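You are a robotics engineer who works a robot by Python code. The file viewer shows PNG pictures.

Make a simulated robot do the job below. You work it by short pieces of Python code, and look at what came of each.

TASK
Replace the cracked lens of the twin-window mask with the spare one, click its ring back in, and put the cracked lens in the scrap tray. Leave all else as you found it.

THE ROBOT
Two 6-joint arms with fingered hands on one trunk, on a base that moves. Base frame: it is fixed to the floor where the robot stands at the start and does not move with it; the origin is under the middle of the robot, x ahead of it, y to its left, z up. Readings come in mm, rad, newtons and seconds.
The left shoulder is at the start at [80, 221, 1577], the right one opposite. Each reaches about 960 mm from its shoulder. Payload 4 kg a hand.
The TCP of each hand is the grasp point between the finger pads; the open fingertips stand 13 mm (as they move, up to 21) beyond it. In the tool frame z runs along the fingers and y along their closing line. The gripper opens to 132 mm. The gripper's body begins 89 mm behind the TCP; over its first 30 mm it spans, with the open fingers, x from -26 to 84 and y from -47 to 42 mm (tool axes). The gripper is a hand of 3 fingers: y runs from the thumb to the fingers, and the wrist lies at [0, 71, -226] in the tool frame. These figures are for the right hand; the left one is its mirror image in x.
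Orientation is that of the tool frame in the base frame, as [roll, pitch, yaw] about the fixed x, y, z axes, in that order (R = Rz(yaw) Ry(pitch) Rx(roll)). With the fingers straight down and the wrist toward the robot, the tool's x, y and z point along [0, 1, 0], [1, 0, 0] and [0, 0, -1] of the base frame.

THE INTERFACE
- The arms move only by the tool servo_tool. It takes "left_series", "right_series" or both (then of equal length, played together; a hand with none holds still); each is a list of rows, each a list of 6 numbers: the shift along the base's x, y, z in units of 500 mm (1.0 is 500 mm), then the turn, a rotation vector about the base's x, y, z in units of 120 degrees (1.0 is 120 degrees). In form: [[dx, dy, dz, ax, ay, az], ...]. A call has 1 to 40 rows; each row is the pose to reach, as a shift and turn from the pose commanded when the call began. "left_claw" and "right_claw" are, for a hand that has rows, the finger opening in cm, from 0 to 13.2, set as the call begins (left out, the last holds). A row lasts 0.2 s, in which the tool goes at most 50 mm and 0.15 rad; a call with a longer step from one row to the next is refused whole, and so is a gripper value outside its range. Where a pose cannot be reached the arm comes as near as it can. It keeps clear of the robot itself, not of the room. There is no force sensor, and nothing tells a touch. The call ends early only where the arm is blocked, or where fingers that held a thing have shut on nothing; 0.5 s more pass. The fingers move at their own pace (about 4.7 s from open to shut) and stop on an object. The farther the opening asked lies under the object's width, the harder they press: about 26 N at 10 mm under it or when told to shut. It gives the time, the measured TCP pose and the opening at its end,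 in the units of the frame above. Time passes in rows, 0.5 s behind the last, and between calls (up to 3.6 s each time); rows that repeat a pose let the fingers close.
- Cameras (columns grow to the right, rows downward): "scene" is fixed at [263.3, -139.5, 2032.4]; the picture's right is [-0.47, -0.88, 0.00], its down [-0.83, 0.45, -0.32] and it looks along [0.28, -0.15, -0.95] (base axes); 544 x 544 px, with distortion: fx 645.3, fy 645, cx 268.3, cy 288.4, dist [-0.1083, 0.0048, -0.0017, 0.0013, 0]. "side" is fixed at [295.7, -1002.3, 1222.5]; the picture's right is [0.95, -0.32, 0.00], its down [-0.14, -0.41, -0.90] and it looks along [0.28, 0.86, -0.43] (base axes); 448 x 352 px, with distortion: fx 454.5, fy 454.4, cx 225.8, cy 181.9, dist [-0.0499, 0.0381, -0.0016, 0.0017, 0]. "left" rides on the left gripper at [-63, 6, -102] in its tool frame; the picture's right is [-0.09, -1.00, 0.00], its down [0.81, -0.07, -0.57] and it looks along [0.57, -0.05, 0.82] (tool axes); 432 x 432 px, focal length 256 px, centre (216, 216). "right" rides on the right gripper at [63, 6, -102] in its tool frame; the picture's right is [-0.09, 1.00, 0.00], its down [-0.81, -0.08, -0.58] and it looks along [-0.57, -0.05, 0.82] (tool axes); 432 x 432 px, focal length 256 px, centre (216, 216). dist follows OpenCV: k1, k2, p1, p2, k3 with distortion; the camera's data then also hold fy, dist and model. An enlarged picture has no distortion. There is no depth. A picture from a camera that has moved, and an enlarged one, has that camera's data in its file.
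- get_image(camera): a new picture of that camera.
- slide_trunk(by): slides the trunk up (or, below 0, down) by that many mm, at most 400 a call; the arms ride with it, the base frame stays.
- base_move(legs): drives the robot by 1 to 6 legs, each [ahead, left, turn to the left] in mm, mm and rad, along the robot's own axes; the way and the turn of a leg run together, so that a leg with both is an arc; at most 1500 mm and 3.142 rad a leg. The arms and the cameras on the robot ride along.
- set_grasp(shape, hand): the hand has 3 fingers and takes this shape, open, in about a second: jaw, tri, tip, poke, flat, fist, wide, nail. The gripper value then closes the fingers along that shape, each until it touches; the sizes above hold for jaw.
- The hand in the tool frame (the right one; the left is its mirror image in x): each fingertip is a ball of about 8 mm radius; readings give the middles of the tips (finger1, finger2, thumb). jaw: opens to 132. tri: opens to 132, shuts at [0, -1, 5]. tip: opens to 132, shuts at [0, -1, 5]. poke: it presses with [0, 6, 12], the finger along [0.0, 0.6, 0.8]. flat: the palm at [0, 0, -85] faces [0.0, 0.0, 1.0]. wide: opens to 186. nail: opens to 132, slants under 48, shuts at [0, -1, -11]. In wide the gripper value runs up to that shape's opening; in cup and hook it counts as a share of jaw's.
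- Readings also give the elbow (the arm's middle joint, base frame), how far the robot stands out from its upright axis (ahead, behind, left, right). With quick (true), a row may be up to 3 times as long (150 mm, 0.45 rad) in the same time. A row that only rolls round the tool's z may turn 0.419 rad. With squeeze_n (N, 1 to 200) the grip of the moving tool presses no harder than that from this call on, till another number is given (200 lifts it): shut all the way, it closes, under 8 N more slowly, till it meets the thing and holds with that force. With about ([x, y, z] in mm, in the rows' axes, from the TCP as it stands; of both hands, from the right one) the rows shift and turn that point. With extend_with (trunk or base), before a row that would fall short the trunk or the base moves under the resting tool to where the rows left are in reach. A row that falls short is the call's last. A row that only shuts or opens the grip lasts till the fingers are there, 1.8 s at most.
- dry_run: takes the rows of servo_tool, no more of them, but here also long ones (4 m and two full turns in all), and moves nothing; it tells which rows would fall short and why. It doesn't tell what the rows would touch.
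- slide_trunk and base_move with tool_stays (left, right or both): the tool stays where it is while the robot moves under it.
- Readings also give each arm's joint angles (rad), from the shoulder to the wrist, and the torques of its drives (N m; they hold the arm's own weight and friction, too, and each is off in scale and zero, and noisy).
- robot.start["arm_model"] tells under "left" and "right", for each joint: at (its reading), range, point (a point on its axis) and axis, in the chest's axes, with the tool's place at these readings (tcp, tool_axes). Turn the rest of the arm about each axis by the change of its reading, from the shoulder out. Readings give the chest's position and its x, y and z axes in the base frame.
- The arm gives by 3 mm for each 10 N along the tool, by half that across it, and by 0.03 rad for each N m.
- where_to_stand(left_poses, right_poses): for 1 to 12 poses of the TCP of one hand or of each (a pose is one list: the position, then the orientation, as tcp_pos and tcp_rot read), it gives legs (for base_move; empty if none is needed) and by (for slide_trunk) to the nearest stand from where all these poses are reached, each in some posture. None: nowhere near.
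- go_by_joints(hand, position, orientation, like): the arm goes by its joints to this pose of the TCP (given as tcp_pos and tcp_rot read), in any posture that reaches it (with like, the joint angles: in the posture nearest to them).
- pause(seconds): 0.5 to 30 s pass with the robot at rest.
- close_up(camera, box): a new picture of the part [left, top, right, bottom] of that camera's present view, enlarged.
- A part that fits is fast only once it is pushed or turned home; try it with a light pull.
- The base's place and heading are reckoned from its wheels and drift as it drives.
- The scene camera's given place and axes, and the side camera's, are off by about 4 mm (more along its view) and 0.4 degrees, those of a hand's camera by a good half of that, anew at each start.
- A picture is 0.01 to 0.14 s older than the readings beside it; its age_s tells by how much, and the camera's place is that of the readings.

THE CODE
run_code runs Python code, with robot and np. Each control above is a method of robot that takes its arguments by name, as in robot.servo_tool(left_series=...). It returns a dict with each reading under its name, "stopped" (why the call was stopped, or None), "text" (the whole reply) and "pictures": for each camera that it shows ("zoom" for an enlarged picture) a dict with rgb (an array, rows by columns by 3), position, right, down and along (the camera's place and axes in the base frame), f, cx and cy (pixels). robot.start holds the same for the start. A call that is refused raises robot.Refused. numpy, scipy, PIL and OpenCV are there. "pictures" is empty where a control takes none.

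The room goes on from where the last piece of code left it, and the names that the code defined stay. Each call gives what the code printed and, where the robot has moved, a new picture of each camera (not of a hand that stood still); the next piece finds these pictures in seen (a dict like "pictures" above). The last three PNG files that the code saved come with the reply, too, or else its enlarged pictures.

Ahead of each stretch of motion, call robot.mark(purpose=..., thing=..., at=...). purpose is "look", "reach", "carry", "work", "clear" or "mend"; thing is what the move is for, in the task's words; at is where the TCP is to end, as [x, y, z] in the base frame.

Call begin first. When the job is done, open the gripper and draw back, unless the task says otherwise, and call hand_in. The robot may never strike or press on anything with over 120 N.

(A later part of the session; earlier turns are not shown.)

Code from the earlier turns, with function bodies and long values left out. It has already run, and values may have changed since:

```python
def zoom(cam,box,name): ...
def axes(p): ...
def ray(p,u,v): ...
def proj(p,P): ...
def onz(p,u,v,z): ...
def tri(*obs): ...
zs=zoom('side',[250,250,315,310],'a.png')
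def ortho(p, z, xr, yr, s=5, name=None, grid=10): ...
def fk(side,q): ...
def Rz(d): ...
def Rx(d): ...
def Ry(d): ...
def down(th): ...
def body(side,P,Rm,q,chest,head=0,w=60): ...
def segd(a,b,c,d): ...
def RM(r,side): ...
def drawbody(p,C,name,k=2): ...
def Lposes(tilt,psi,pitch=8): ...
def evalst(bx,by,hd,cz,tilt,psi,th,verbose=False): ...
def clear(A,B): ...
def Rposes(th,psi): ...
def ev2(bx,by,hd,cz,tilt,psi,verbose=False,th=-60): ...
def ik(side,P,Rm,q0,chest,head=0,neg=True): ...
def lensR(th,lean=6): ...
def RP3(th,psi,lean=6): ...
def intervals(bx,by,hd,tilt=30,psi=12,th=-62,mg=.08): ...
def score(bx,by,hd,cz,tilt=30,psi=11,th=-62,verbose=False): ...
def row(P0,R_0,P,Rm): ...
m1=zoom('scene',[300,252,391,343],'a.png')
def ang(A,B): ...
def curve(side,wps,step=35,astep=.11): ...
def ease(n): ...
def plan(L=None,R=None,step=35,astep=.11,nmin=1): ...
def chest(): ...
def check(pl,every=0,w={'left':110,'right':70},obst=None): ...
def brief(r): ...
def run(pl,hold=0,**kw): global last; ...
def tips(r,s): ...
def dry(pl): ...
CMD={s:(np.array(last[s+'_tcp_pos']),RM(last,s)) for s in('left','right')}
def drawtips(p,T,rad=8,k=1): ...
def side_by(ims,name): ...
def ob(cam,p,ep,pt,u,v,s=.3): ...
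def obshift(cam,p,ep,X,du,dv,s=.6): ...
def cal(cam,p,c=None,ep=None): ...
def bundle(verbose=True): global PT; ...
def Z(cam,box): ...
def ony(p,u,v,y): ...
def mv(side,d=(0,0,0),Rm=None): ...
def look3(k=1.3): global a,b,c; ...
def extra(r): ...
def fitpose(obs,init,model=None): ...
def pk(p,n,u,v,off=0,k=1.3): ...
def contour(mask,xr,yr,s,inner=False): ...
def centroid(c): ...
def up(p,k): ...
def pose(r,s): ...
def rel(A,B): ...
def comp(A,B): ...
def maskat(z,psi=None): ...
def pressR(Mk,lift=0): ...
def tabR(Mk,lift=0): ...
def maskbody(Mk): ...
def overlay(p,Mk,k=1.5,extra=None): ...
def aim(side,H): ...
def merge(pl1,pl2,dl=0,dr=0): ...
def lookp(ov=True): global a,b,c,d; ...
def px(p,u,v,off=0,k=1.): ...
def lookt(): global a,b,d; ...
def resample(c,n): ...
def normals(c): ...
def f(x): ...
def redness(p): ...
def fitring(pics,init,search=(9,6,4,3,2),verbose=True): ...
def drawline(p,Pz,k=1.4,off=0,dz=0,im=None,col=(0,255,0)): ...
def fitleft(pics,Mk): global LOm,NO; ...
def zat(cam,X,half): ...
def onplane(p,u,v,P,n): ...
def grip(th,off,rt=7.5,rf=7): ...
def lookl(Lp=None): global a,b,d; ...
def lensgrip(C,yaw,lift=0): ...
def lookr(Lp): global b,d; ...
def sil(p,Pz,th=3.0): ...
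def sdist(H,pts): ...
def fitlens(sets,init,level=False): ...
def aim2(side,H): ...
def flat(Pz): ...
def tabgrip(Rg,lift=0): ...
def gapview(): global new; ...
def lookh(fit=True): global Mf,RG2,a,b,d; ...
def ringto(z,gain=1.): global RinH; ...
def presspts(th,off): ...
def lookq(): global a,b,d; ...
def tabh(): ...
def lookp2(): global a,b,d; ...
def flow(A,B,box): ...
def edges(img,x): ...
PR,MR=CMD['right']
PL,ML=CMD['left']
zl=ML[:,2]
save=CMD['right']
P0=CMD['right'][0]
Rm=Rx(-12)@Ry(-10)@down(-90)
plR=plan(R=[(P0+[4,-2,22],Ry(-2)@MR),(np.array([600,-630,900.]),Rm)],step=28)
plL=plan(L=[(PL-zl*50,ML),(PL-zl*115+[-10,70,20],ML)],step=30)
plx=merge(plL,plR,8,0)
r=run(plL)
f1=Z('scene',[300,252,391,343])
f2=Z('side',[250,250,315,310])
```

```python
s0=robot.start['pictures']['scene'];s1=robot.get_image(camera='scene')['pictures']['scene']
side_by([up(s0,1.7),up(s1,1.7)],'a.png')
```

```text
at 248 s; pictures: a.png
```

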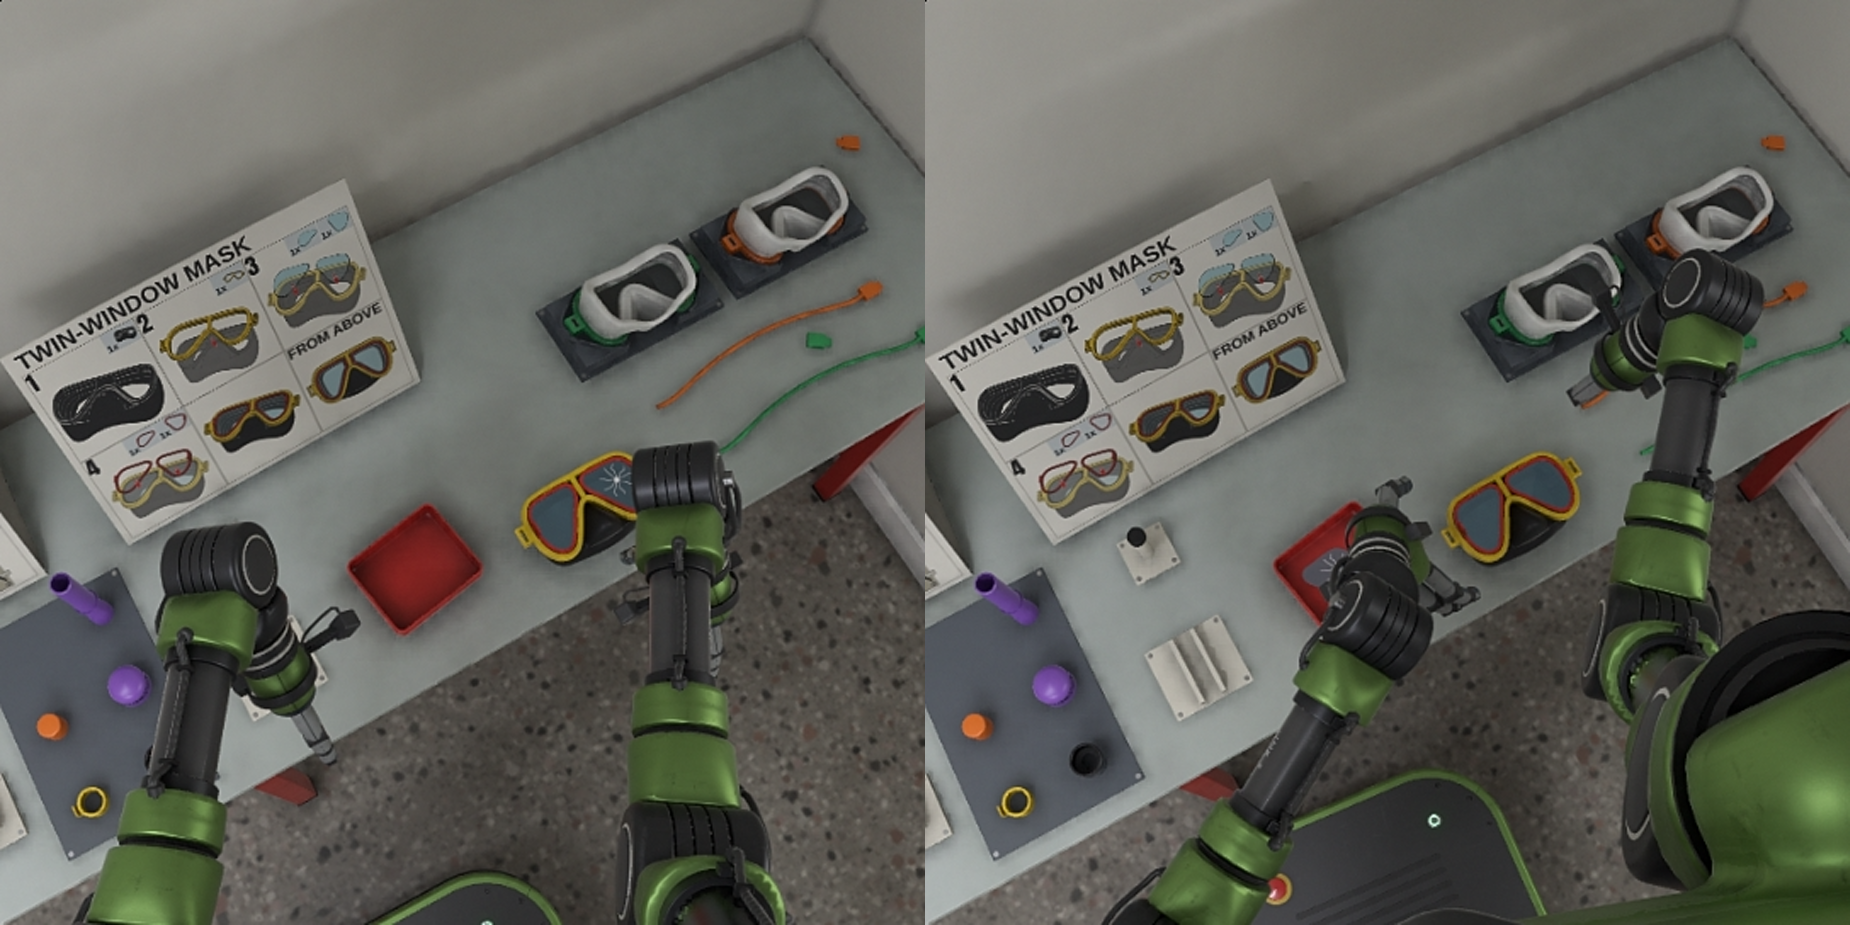

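Request:
hand_in()

```text
Handed in.
```

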